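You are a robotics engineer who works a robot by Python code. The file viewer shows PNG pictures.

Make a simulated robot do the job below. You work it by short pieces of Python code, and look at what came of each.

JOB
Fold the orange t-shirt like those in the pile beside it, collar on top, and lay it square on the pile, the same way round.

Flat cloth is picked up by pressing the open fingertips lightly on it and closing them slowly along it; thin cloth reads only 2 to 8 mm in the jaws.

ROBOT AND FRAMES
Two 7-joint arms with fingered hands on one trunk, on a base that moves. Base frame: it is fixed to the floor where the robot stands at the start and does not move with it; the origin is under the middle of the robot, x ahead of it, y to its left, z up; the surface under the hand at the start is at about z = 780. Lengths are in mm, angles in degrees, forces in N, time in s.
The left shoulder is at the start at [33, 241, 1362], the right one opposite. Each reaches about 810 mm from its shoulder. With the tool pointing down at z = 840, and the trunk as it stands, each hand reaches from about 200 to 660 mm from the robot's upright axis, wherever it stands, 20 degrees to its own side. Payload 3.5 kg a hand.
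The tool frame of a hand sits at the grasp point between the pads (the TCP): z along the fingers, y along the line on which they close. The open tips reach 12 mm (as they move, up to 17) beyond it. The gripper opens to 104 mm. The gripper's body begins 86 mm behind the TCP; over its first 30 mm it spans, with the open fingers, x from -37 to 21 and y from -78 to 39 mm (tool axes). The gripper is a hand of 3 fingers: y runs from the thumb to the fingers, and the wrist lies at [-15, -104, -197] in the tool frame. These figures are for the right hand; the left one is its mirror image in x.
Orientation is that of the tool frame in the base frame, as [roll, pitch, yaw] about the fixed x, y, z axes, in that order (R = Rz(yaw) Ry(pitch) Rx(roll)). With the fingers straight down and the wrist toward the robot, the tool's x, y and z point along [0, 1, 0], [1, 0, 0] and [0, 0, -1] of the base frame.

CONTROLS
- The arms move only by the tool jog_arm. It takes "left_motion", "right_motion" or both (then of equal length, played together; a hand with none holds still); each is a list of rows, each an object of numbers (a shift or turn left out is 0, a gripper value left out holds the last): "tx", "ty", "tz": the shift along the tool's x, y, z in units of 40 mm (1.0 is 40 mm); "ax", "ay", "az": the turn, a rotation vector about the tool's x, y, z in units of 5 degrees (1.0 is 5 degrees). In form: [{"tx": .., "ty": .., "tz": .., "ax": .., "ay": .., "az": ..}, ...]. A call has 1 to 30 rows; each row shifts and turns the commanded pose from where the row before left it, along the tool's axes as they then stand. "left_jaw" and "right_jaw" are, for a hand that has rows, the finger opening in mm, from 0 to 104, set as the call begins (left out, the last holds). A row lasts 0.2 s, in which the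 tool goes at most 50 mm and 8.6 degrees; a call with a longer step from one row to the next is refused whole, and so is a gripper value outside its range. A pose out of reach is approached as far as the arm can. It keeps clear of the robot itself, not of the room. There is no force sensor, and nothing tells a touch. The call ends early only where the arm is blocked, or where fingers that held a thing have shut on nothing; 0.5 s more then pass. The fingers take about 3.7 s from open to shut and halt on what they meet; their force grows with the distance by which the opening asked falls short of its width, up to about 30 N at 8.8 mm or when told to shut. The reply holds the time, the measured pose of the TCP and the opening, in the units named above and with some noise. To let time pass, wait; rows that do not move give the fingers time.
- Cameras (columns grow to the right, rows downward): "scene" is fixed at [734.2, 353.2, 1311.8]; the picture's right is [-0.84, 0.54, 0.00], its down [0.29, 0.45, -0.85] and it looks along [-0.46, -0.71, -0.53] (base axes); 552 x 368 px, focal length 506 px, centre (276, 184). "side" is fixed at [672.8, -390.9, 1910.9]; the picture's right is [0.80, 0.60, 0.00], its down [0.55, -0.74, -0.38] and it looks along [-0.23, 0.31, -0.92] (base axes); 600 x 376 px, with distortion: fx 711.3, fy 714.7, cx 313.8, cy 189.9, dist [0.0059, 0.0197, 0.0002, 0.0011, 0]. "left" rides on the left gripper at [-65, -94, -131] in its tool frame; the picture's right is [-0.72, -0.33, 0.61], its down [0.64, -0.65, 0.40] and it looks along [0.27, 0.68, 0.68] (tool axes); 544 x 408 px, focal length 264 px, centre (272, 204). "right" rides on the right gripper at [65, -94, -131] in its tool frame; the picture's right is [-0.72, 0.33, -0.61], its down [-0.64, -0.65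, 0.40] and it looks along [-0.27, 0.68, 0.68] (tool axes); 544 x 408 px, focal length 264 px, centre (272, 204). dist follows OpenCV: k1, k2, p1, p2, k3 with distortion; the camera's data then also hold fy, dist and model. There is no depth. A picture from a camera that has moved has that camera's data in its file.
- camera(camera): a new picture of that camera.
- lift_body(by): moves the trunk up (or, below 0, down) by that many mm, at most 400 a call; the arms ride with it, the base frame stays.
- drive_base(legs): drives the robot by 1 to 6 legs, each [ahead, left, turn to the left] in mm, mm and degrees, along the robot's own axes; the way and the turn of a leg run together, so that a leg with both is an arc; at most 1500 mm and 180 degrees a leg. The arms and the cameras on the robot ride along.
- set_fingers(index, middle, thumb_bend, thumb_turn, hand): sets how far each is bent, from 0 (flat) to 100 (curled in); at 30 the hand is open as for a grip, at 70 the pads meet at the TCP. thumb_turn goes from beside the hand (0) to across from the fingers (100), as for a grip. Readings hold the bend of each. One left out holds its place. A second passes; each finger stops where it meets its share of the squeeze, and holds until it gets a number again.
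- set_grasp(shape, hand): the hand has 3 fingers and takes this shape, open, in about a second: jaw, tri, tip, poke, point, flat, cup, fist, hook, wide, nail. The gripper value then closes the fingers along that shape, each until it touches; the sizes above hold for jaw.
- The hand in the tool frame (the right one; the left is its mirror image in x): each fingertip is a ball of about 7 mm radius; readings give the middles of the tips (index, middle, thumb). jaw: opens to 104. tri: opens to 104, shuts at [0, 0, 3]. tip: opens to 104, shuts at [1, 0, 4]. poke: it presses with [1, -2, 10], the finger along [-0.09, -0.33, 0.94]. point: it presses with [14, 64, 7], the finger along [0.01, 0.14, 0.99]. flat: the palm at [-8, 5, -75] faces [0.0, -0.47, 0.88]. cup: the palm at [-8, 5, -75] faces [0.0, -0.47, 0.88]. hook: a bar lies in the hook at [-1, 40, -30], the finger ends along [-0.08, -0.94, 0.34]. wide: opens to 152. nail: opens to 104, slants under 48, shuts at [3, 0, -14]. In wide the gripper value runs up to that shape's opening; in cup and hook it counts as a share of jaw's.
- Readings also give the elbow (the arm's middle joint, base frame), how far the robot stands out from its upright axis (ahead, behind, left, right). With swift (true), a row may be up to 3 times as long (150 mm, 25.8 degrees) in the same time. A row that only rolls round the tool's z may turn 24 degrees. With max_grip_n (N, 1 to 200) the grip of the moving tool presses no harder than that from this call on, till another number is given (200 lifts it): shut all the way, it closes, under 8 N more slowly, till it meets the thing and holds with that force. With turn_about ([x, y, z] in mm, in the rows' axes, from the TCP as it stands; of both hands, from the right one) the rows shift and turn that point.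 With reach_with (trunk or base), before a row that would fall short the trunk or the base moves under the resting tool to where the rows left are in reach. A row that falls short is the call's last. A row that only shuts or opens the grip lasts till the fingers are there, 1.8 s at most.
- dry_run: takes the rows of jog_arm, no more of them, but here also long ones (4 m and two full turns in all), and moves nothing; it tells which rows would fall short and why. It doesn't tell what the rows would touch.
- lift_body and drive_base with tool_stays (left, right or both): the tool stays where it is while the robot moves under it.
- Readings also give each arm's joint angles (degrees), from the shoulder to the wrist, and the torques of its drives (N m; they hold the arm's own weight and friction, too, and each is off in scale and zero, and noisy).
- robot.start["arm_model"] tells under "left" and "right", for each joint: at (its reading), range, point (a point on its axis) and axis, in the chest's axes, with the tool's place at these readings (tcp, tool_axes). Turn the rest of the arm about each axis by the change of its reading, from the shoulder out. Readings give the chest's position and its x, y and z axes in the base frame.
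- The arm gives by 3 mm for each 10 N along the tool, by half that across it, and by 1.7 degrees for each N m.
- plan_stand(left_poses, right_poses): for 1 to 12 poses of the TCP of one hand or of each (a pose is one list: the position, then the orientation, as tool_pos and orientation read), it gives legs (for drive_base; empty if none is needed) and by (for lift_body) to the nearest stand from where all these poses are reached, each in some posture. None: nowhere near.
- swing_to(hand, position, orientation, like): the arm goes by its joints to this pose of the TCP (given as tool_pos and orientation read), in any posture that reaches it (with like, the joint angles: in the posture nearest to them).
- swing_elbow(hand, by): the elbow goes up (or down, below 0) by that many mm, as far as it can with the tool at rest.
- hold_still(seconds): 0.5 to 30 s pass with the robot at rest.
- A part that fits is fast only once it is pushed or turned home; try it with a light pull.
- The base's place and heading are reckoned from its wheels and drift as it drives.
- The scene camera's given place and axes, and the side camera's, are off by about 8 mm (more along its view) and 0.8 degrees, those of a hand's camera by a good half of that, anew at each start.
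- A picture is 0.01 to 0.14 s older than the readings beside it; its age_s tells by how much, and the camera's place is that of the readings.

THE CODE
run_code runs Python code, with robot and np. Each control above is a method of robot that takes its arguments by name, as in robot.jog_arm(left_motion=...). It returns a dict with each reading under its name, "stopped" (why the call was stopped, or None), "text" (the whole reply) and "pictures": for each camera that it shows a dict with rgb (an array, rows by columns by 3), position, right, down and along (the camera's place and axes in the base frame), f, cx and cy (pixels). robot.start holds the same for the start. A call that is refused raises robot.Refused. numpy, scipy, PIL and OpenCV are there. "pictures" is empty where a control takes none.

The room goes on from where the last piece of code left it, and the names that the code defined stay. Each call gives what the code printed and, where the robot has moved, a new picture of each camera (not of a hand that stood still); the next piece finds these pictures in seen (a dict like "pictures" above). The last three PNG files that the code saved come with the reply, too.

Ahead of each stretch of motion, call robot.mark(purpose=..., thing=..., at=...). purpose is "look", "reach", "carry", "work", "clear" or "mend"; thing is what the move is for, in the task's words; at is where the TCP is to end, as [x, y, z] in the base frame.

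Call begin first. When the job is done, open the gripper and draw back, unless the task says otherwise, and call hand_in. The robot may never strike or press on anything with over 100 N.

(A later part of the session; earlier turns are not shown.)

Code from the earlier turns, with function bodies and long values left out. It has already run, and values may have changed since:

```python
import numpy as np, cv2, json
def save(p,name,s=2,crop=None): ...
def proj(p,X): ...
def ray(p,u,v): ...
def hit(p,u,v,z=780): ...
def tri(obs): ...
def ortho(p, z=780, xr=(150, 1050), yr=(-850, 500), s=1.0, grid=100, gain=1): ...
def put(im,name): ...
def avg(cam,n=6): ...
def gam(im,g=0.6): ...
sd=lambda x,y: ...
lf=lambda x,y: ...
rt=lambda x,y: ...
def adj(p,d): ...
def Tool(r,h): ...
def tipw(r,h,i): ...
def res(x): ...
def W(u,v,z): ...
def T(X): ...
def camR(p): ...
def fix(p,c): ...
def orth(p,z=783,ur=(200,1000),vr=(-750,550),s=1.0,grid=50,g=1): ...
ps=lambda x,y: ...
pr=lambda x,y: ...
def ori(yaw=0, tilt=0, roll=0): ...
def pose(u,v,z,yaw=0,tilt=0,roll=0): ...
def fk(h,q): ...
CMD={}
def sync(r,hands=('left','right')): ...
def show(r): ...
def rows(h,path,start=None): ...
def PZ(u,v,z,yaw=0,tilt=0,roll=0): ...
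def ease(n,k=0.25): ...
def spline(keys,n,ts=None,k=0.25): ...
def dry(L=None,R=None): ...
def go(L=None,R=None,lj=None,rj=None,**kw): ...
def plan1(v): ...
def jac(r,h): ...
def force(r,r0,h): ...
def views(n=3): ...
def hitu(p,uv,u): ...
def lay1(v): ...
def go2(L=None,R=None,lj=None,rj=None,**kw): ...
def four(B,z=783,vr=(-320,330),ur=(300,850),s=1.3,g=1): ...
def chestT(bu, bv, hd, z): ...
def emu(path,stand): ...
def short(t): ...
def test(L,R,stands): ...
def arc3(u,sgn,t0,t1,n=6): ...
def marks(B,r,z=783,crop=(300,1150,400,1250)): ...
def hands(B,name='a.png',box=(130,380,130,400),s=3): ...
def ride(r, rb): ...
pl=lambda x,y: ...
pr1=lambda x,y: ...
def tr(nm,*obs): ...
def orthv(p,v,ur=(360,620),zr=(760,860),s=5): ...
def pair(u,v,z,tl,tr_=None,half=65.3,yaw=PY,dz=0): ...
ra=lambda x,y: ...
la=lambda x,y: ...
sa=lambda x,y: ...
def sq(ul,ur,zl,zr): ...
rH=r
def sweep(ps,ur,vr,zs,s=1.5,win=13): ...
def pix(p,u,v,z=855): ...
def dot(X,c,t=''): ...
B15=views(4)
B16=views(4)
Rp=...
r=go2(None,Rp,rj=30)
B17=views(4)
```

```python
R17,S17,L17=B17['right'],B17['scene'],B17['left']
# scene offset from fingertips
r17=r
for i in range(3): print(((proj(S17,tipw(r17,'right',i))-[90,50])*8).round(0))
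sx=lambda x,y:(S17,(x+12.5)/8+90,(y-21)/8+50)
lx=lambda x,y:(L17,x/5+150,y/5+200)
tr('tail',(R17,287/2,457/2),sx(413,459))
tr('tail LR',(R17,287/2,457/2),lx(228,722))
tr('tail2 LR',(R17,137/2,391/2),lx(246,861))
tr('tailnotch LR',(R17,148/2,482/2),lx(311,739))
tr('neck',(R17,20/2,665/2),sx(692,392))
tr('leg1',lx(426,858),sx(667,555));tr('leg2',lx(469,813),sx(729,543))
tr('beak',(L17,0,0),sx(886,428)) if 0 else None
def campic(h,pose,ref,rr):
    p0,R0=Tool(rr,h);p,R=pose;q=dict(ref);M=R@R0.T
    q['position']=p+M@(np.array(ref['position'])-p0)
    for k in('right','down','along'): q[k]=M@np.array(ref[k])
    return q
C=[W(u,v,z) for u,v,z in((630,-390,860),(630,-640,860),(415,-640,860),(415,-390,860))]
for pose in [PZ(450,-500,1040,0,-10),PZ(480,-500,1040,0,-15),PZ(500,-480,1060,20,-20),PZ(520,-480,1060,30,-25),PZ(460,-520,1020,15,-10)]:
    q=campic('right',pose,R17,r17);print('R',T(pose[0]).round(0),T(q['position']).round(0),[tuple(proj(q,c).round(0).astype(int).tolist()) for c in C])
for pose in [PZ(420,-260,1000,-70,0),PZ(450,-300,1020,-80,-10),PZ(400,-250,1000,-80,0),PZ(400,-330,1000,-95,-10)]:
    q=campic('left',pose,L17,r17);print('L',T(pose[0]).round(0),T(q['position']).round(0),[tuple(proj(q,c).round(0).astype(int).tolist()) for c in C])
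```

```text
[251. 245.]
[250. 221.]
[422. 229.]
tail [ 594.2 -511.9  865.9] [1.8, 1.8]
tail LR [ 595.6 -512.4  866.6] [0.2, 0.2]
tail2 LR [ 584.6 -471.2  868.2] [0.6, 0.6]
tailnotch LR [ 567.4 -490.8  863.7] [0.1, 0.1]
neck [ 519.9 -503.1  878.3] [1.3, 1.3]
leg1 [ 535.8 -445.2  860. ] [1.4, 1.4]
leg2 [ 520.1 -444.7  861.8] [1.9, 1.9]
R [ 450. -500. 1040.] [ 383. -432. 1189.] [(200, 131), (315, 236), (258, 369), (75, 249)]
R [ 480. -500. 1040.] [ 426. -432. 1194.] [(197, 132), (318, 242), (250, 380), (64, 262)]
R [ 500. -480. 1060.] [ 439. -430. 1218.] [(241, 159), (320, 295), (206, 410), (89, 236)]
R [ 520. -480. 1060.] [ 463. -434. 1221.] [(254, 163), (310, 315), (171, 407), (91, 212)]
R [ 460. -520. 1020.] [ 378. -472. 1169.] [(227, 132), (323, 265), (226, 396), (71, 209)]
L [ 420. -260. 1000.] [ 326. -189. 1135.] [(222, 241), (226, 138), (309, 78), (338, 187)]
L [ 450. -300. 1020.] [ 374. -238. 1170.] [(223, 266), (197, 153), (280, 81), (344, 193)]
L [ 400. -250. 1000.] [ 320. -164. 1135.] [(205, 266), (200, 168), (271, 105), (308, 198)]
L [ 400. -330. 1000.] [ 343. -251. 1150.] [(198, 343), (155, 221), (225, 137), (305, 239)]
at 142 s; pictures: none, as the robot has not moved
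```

```python
mask=np.zeros((408,544),np.uint8)
cv2.fillPoly(mask,[np.array([(250,225),(290,175),(345,143),(420,160),(544,195),(544,408),(490,408),(400,345),(300,335),(230,305),(232,280),(262,272)])],1)
dist=cv2.distanceTransform(np.pad(1-mask,1),cv2.DIST_L2,3)[1:-1,1:-1]
E=[W(u,v,860) for u in np.linspace(415,632,6) for v in np.linspace(-645,-388,6)]
def score(h,pose):
    q=campic(h,pose,B17[h],r17);P=np.nan_to_num(proj(q,np.array(E)),nan=-1)
    if h=='left':P[:,0]=544-P[:,0]
    if (P<0).any() or (P[:,0]>543).any() or (P[:,1]>407).any(): return -1,q
    return dist[P[:,1].astype(int),P[:,0].astype(int)].min(),q
out=[]
for u in range(400,640,30):
  for v in range(-620,-400,30):
    for z in(990,1020,1050):
      for yaw in(-20,-10,0,15,30):
        for t in(0,-10,-20,-30):
            s,q=score('right',PZ(u,v,z,yaw,t))
            if s>4:
                c=T(q['position']);out.append((np.hypot(c[0]-522,c[1]+515)+0.5*(c[2]-860),u,v,z,yaw,t,s,c.round(0)))
out.sort(key=lambda x:x[0])
for o in out[:12]:print(o)
out=[]
for u in range(340,520,30):
  for v in range(-420,-200,30):
    for z in(960,990,1020):
      for yaw in(-95,-80,-65,-50,-35):
        for t in(10,0,-10,-20):
            s,q=score('left',PZ(u,v,z,yaw,t))
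            if s>4:
                c=T(q['position']);out.append((np.hypot(c[0]-522,c[1]+515)+0.5*(c[2]-860),u,v,z,yaw,t,s,c.round(0)))
out.sort(key=lambda x:x[0])
for o in out[:12]:print(o)
```

```text
(np.float64(311.2948734368497), 430, -620, 1050, 0, -20, np.float32(4.1079), array([ 390., -552., 1208.]))
(np.float64(340.37405772063187), 400, -620, 1050, 0, -20, np.float32(4.1079), array([ 360., -552., 1208.]))
(np.float64(361.93836329936175), 400, -620, 1050, 0, -10, np.float32(7.64), array([ 333., -552., 1199.]))
(np.float64(412.2799461929147), 460, -300, 960, -35, 10, np.float32(4.1079), array([ 324., -283., 1075.]))
(np.float64(412.8008198782192), 490, -300, 1020, -35, 0, np.float32(11.46), array([ 372., -296., 1155.]))
(np.float64(415.78861632962264), 460, -300, 990, -35, 0, np.float32(6.0179), array([ 342., -296., 1125.]))
(np.float64(422.29232156216113), 490, -330, 1020, -50, 10, np.float32(6.1443), array([ 363., -279., 1135.]))
(np.float64(427.2799461929147), 460, -300, 990, -35, 10, np.float32(8.2158), array([ 324., -283., 1105.]))
(np.float64(430.78861632962264), 460, -300, 1020, -35, 0, np.float32(9.5851), array([ 342., -296., 1155.]))
(np.float64(442.2799461929147), 460, -300, 1020, -35, 10, np.float32(11.9094), array([ 324., -283., 1135.]))
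(np.float64(447.6603292874626), 490, -300, 1020, -50, 10, np.float32(6.685), array([ 363., -249., 1135.]))
(np.float64(450.6968330376058), 460, -270, 990, -35, 10, np.float32(12.415), array([ 324., -253., 1105.]))
(np.float64(454.58959224880647), 460, -270, 1020, -35, 0, np.float32(9.55), array([ 342., -266., 1155.]))
(np.float64(462.0424405134476), 490, -270, 1020, -50, 0, np.float32(5.0629), array([ 378., -235., 1155.]))
(np.float64(465.6968330376058), 460, -270, 1020, -35, 10, np.float32(16.235), array([ 324., -253., 1135.]))
at 142 s; pictures: none, as the robot has not moved
```

```python
robot.mark(purpose='clear',thing='orange t-shirt',at=list(map(float,W(485,-570,1000))))
Rp=spline([CMD['right'],PZ(570,-580,950,0,0),PZ(485,-570,1000,0,-8)],10)
Lp=spline([CMD['left'],PZ(425,-365,990,-70,8),PZ(470,-305,1005,-38,2)],10)
r=go2(Lp,Rp)
print(r['stands out'])
r18=r
B18=views(4)
save(gam(B18['right']['rgb'],0.7),'a.png',2)
save(gam(B18['left']['rgb'],0.7),'b.png',2)
put(np.hstack([orth(B18[h],z=860,ur=(380,680),vr=(-680,-360),s=2.5,grid=20,g=0.8) for h in('right','left')]),'c.png')
```

```text
t 144.4 stopped None base [-10.8, -290.4, -14.9] chest [ 104. -284. 1223.] [ 0.11  -0.03   0.994] [-317.0, 437.0]
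  left [ 469.6 -304.9 1004.8] err (array([-0.2,  0. , -0.1]), array([-0.4,  0.1, -0.2])) open 39.5 tips [[-6.2, 27.0, 3.9], [11.0, 27.6, 4.7], [0.5, -28.5, 3.1]] 
     elbow [ 402.   51. 1149.] q [81.2, 23.2, -79.8, 123.9, 46.5, -80.9, 59.8] tq [11.61, -1.08, 5.85, 1.32, -0.6, 0.33, -0.04]
  right [ 484.4 -570.4 1001. ] err (array([-0.1,  0.1,  0.1]), array([-0.6, -0.4,  1. ])) open 31.0 tips [[6.1, 22.4, 4.6], [-11.3, 21.7, 4.0], [0.0, -23.3, 2.7]] 
     elbow [ 251. -702. 1010.] q [30.6, 36.7, -5.4, 131.8, 40.1, -115.3, 30.4] tq [4.71, 3.4, 2.43, 2.2, -0.08, 0.5, 0.02]
[480.0, 240.0, 390.0, 490.0]
at 144 s; pictures: scene, right, left, side, a.png, b.png, c.png
```

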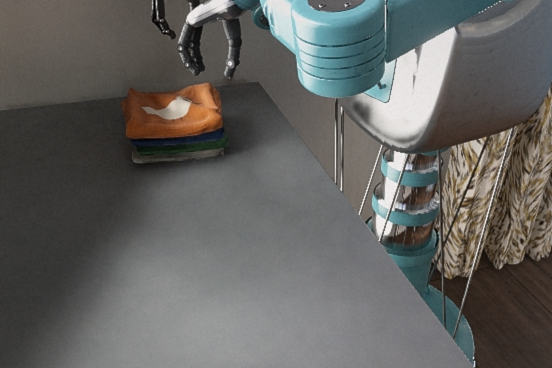

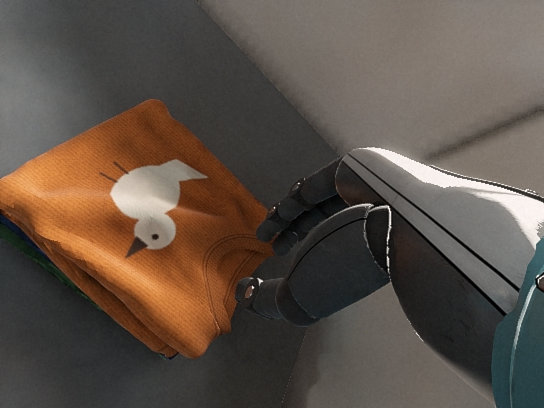

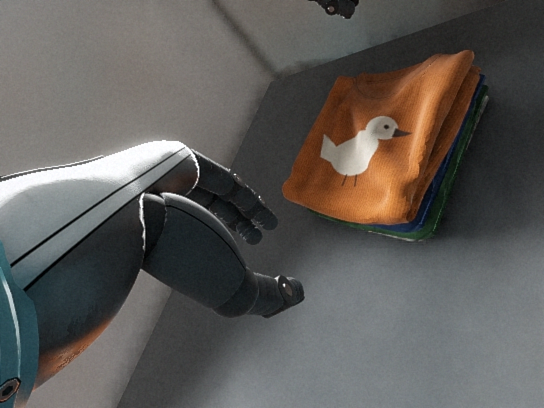

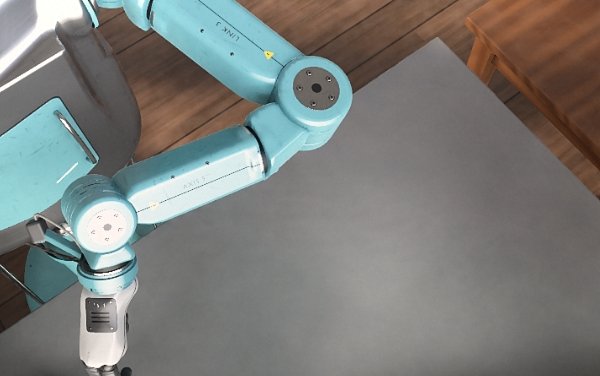

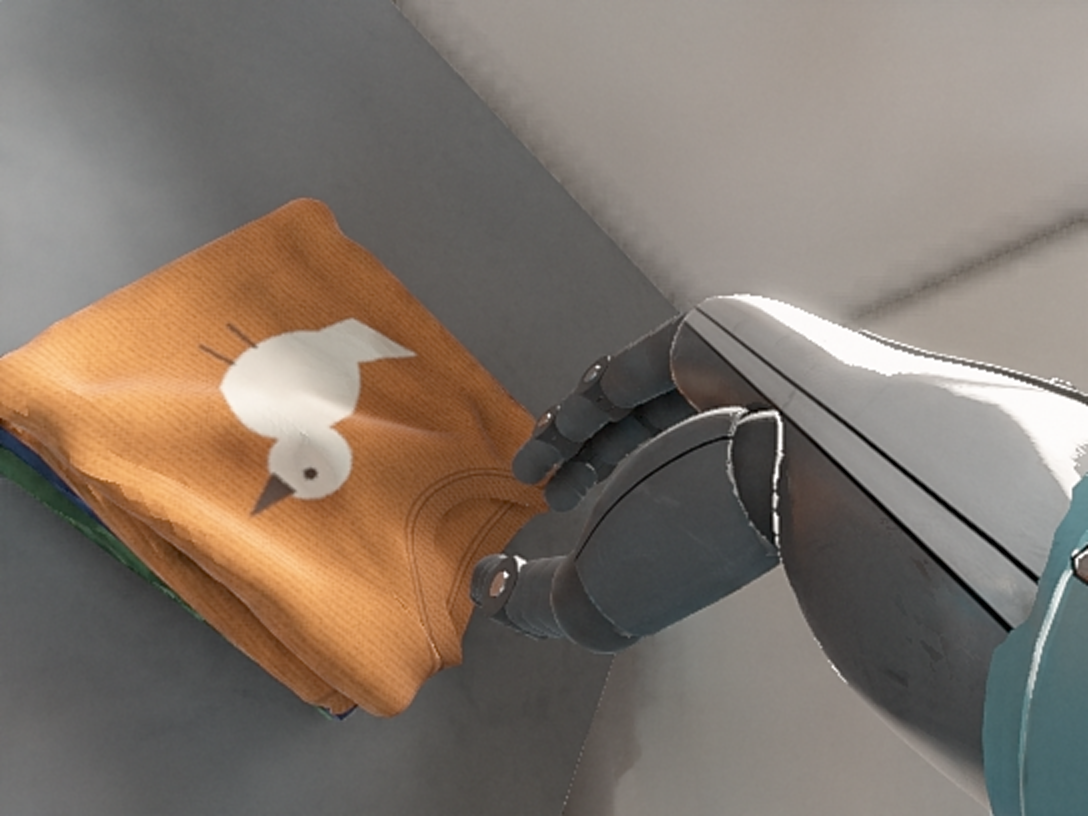

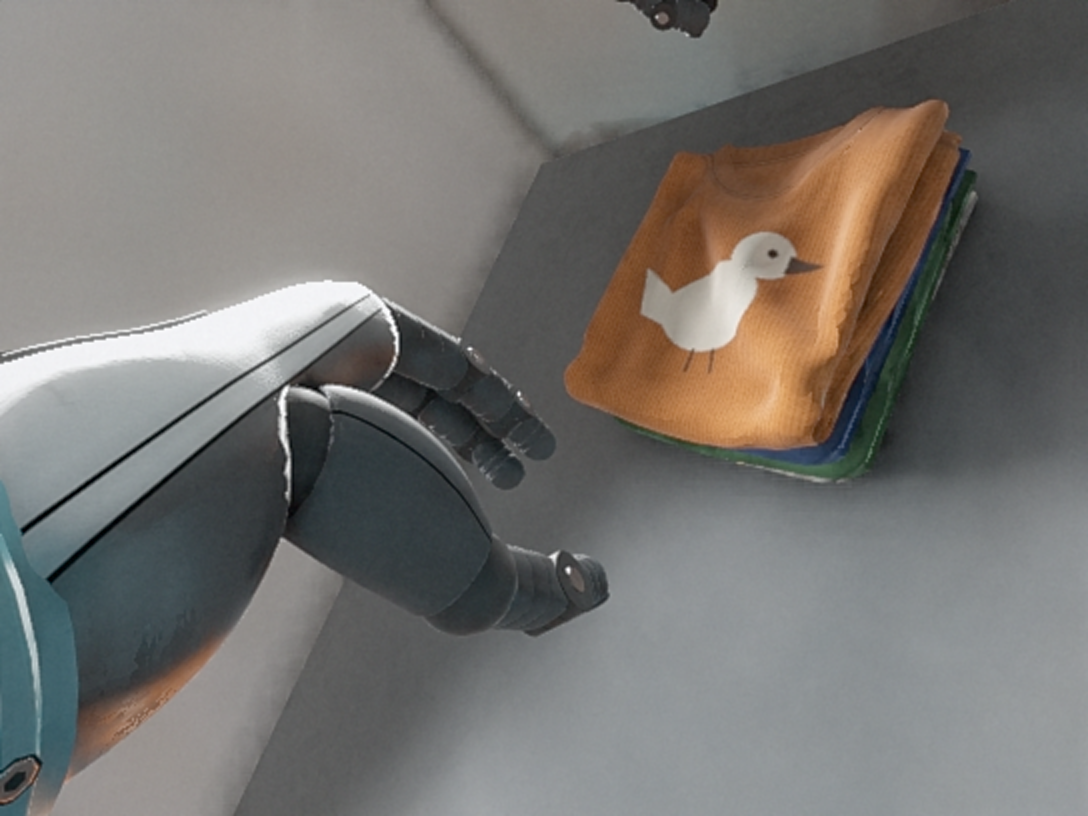

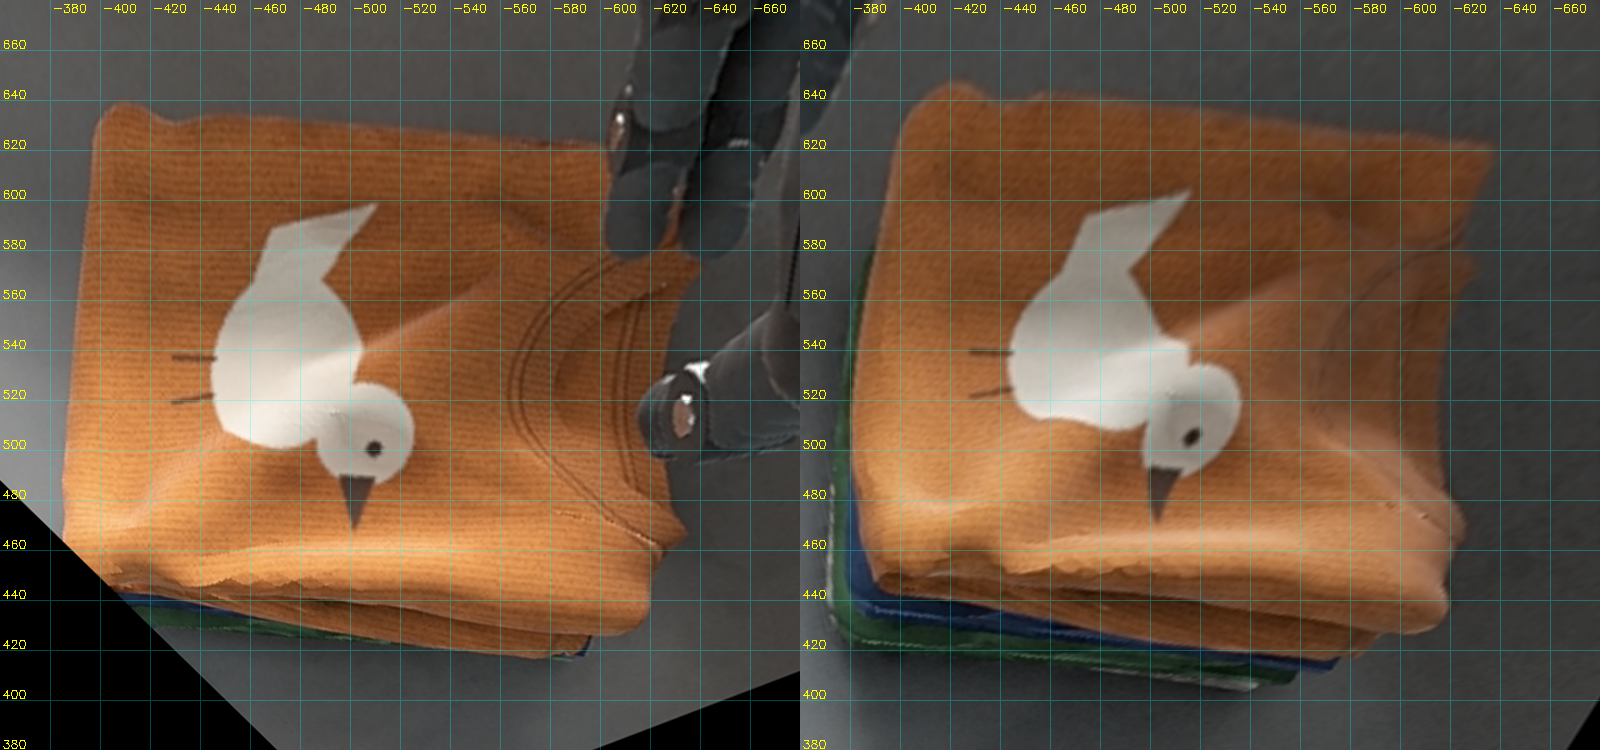

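```python
R18,L18,S18=B18['right'],B18['left'],B18['scene']
def oR(x,y): return pix(R18,680-y/2.5,-360-x/2.5,860)
def oL(x,y): return pix(L18,680-y/2.5,-360-(x-800)/2.5,860)
for nm,a,b in [('tail',(377,204),(1190,190)),('tail2',(273,229),(1088,215)),('tailnotch',(322,280),(1129,272)),('leg1',(172,357),(970,351)),('leg2',(172,403),(970,397)),('eye',(374,448),(1192,437)),('beak',(354,531),(1157,523)),('neck',(352,384),(1188,366)),('back',(363,350),(1175,338)),('chin',(318,440),(1147,425)),('collartipN',(688,535),(1466,528)),('collarseamN',(660,546),(1448,535)),('cornerN',(645,618),(1443,618)),('cornerFF',(120,104),(950,84)),('hemN',(575,648),(1375,640))]:
    tr(nm,oR(*a),oL(*b))
save(gam(R18['rgb'],0.7),'a.png',4,(0,80,300,380))
save(gam(L18['rgb'],0.7),'b.png',5,(270,35,510,255))
save(gam(S18['rgb'],0.8),'c.png',8,(105,65,245,175))
```

```text
tail [ 595.7 -510.2  866.9] [1.5, 1.5]
tail2 [ 585.  -469.6  868.2] [1.4, 1.4]
tailnotch [ 567.  -488.6  863.9] [0.9, 0.9]
leg1 [ 538.5 -428.2  859.7] [1.1, 1.1]
leg2 [ 520.1 -428.2  859.7] [1.2, 1.2]
eye [ 498.8 -509.1  869.5] [0.9, 0.9]
beak [ 468.4 -501.2  862.4] [1.3, 1.3]
neck [ 520.4 -500.6  878. ] [1.1, 1.1]
back [ 538.5 -504.8  866.6] [1.4, 1.4]
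chin [ 500.3 -487.7  874.9] [1.0, 1.0]
collartipN [ 470.4 -638.8  850.4] [2.7, 2.7]
collarseamN [ 465.  -624.9  855.9] [2.9, 2.9]
cornerN [ 433.  -618.3  859.1] [0.1, 0.1]
cornerFF [ 627.5 -412.6  875.8] [1.3, 1.3]
hemN [ 422.2 -589.1  861.3] [1.6, 1.6]
at 144 s; pictures: a.png, b.png, c.png
```

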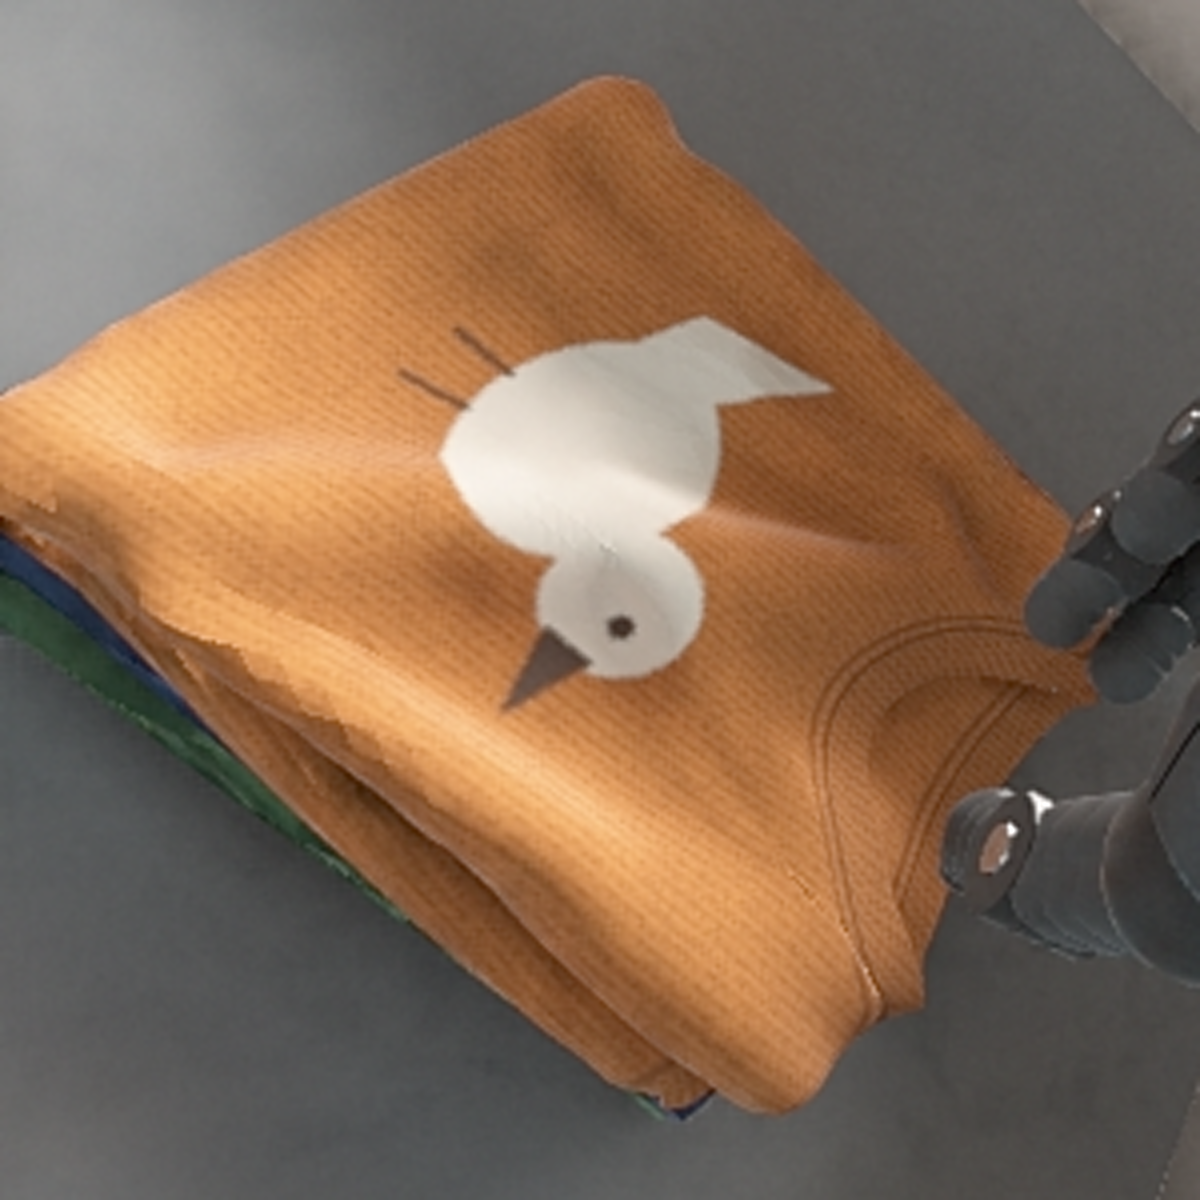

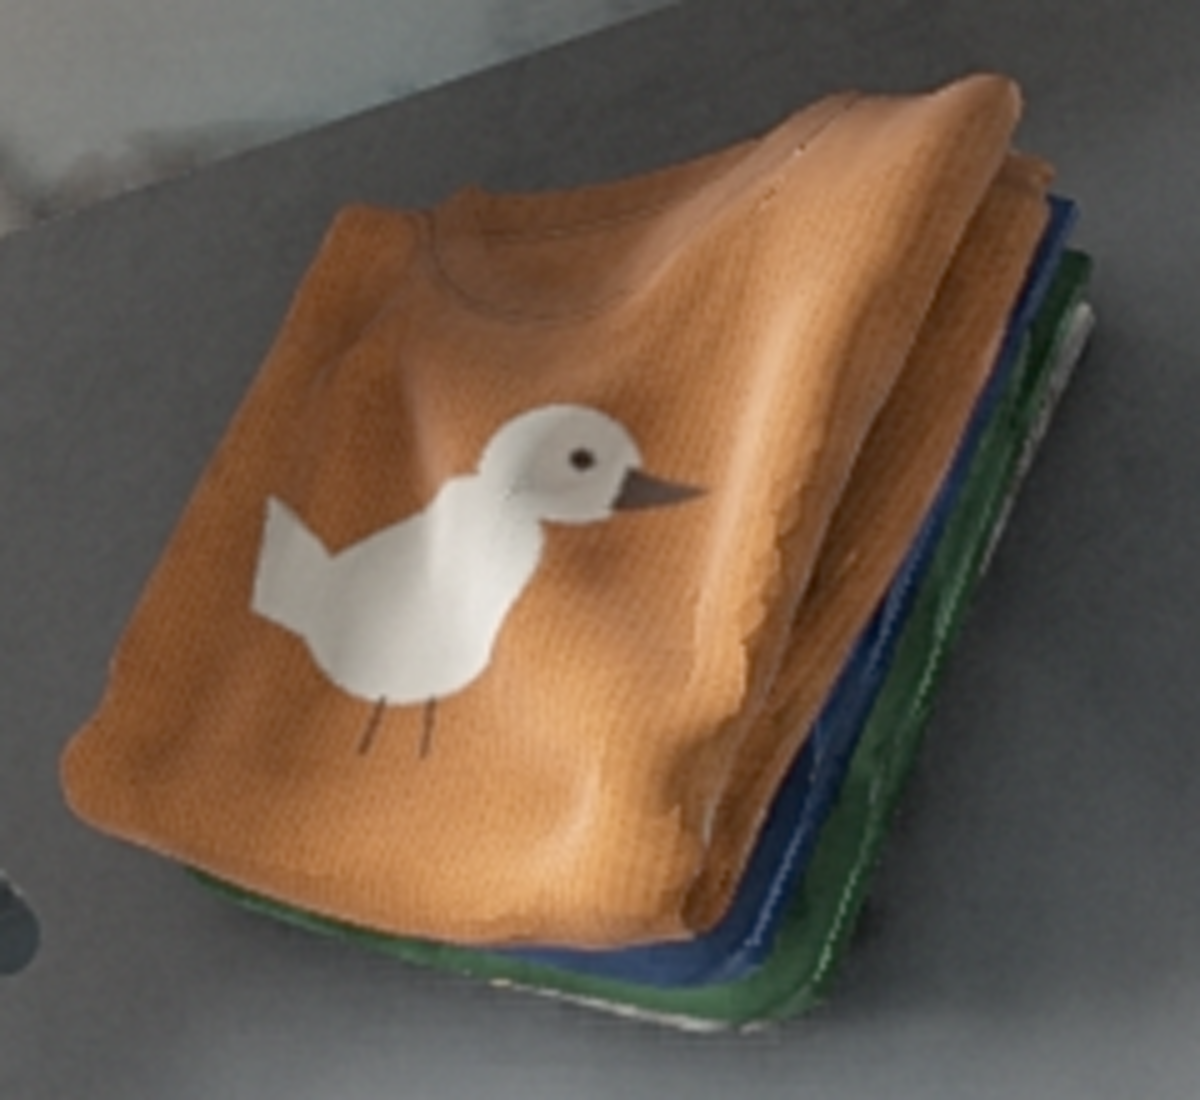

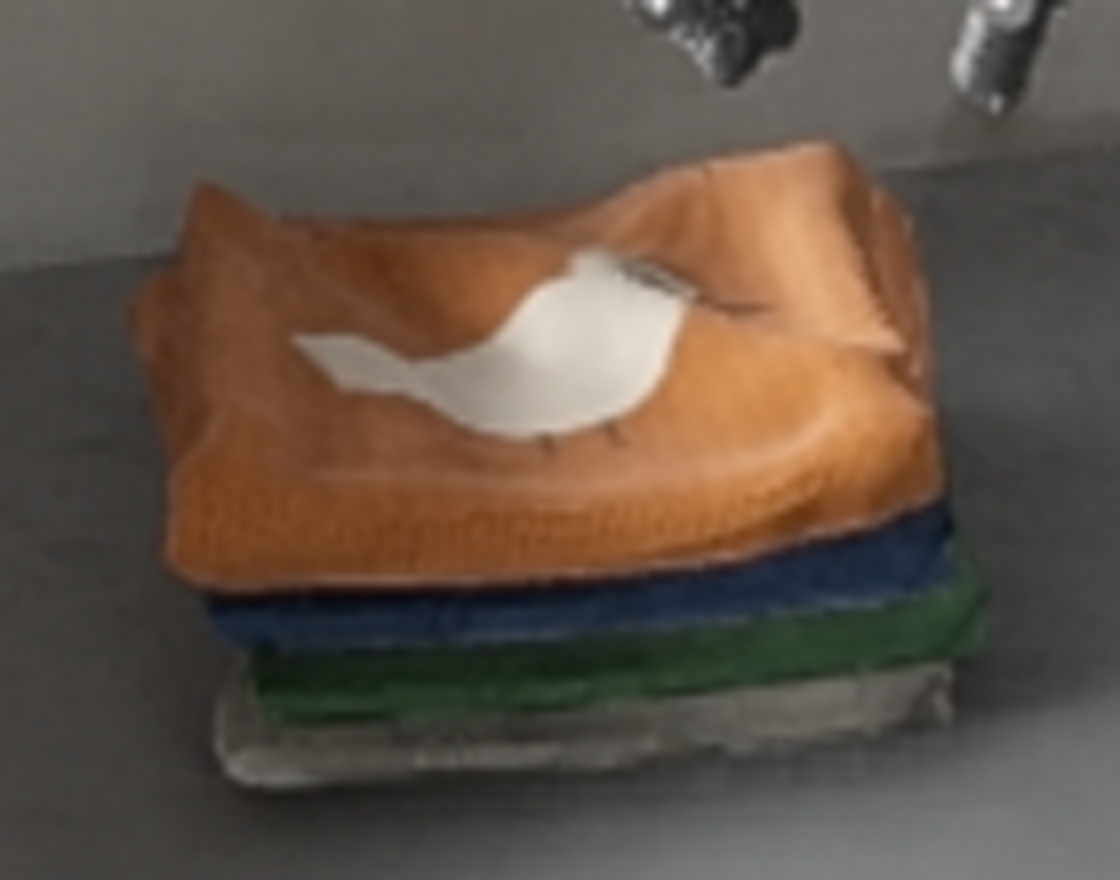

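```python
sx=lambda x,y:(S18,(x+12.5)/8+105,(y-21)/8+65)
lx=lambda x,y:(L18,x/5+270,y/5+35)
rx=lambda x,y:(R18,x/4,y/4+80)
tr('tail',sx(292,339),lx(271,494),rx(833,388))
tr('beak',sx(767,309),lx(709,491),rx(502,713))
tr('near collar corner top',sx(825,141),lx(985,75))
tr('near seam',sx(708,167),lx(858,92))
tr('far collar corner',sx(205,182),lx(343,207))
tr('blue near shoulder',lx(1076,201),rx(692,1112))
Hh,S=sweep([R18,L18],(420,640),(-630,-390),np.arange(845,895,1.0),s=1.5,win=14)
print('v:  ',' '.join('%6d'%v for v in range(-405,-630,-20)))
for u in range(625,425,-15):
    print(u,' '.join('%4d/%.0f'%(Hh[int((640-u)*1.5),int((-390-v)*1.5)],S[int((640-u)*1.5),int((-390-v)*1.5)]*9) for v in range(-405,-630,-20)))
```

```text
tail [ 594.2 -509.9  867.3] [1.9, 1.9, 0.4]
beak [ 468.3 -501.5  862. ] [0.7, 1.6, 1.0]
near collar corner top [ 432.  -608.2  867.4] [1.6, 1.6]
near seam [ 464.  -628.5  855.5] [1.5, 1.5]
far collar corner [ 608.3 -621.8  870.7] [1.6, 1.6]
blue near shoulder [ 419.8 -604.9  827.9] [0.8, 0.8]
v:     -405   -425   -445   -465   -485   -505   -525   -545   -565   -585   -605   -625
625  863/6  880/4  853/4  882/4  890/4  880/4  876/2  875/5  873/3  856/2  878/3  892/3
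610  860/4  894/2  870/4  868/4  870/2  883/3  869/2  876/4  881/3  878/2  888/3  882/3
595  889/2  873/2  887/2  863/3  878/2  862/3  879/2  876/2  865/3  869/2  845/2  845/3
580  864/2  874/3  850/3  865/8  888/6  864/8  845/3  845/4  870/2  875/2  850/3  860/3
565  876/2  846/3  856/7  857/6  864/6  862/5  849/5  846/7  894/1  857/2  849/1  846/4
550  847/3  894/2  857/7  857/5  863/5  862/7  859/5  864/5  862/3  859/2  848/4  886/2
535  847/3  867/3  858/4  857/2  869/3  874/4  875/3  863/1  868/2  855/3  855/3  847/2
520  879/3  845/1  861/4  862/3  889/6  884/4  878/5  858/2  860/3  879/2  856/4  882/2
505  850/2  859/2  866/2  882/8  873/3  868/4  873/4  870/1  866/3  856/2  852/2  856/3
490  870/2  862/2  852/2  883/8  870/4  869/4  860/6  845/4  884/3  867/2  870/3  845/3
475  877/3  867/4  886/3  864/2  860/3  861/7  869/4  871/5  874/5  882/2  865/2  859/2
460  867/3  888/3  888/4  879/6  877/7  873/6  874/7  872/6  878/3  848/3  850/2  857/4
445  848/3  854/4  884/4  884/4  876/3  882/4  880/7  880/5  880/5  868/4  864/2  858/7
430  845/1  882/2  856/5  894/6  854/6  851/7  866/5  869/8  870/7  865/5  864/5  860/7
at 144 s; pictures: none, as the robot has not moved
```

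```python
robot.mark(purpose='clear',thing='orange t-shirt',at=list(map(float,W(510,-330,1000))))
Rp=spline([CMD['right'],PZ(500,-460,1003,6,-2),PZ(510,-330,1000,12,2)],13)
Lp=spline([CMD['left'],PZ(475,-180,1005,-26,2),PZ(480,-40,1000,-12,2)],13)
r=go2(Lp,Rp,lj=104,rj=104)
print(r['stands out'])
B19=views(4)
save(gam(B19['scene']['rgb'],0.8),'a.png',8,(105,65,245,175))
d=np.abs(B19['scene']['rgb'][85:168,118:232].astype(float)-B18['scene']['rgb'][85:168,118:232]).mean(2)
print(d.mean(),np.percentile(d,99))
s0=robot.start['pictures']['scene']['rgb']
put(np.hstack([cv2.resize(gam(x,0.8)[65:175,105:245].astype(np.uint8),None,fx=5,fy=5,interpolation=cv2.INTER_CUBIC) for x in (s0,B19['scene']['rgb'])]),'b.png')
```

```text
t 147.6 stopped None base [-10.8, -290.4, -14.9] chest [ 104. -284. 1223.] [ 0.11  -0.029  0.994] [-317.0, 437.0]
  left [ 478.9  -39.3 1000.2] err (array([-0. ,  0. , -0.2]), array([-1.1,  0.7,  0.2])) open 95.0 tips [[-5.8, 58.1, 3.0], [11.3, 59.6, 3.8], [-0.6, -59.6, 0.8]] 
     elbow [ 229.  239. 1185.] q [73.4, 73.2, -71.6, 139.6, 50.4, -69.9, 58.3] tq [7.29, 2.14, 5.38, 1.07, -0.5, 0.36, 0.01]
  right [ 509.7 -330.7 1001.4] err (array([ 0.2, -0. ,  0.1]), array([-0.3, -0.7,  1.4])) open 97.2 tips [[5.9, 56.8, 2.8], [-10.8, 59.0, 4.0], [0.5, -59.8, 1.9]] 
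     elbow [ 358. -598. 1043.] q [55.8, 18.8, -53.4, 124.6, 25.6, -107.8, 54.7] tq [6.87, -0.57, 3.21, 2.81, -0.34, 0.58, 0.03]
[520.0, 240.0, 590.0, 380.0]
11.07457021066723 121.58333333333333
at 149 s; pictures: scene, right, left, side, a.png, b.png
```

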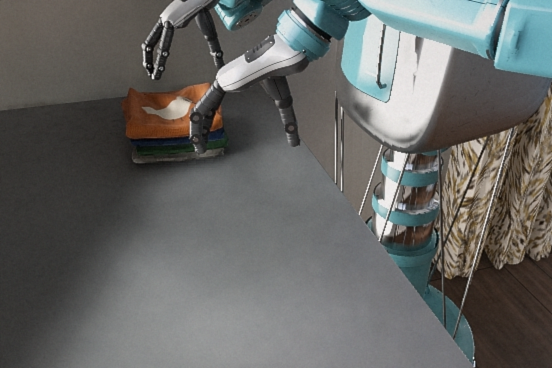

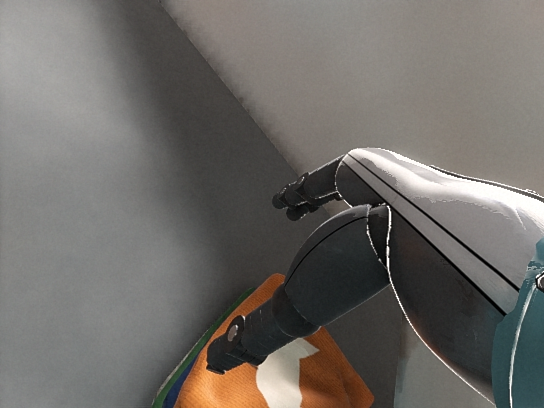

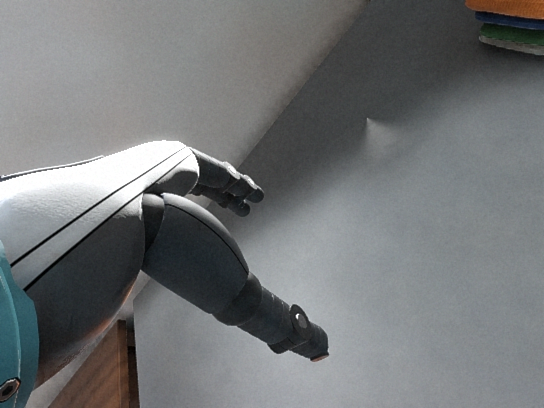

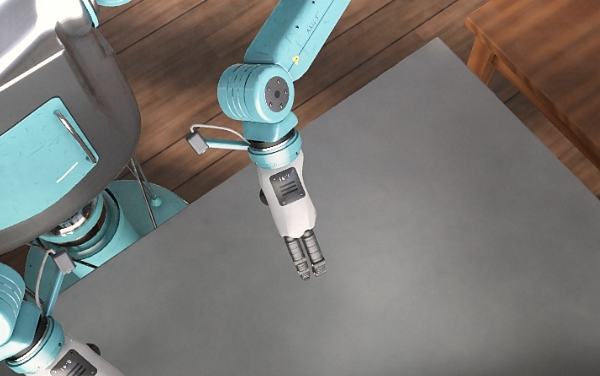

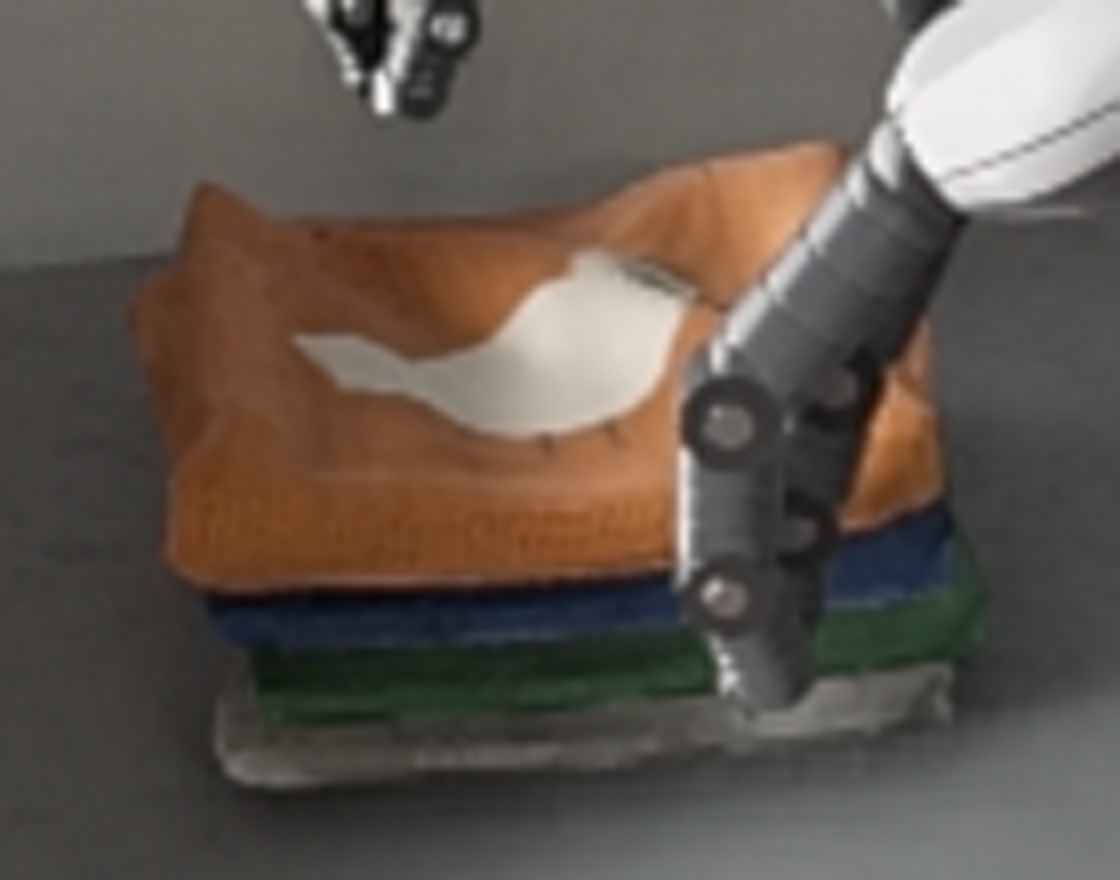

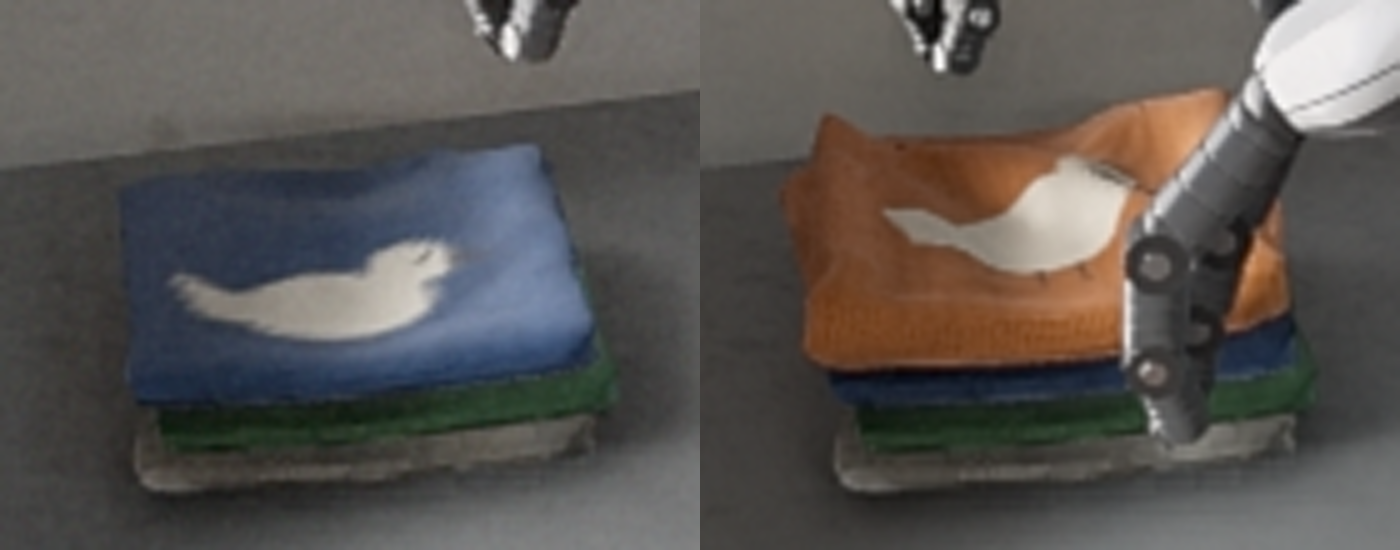

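Request:
hand_in()

```text
Handed in.
```

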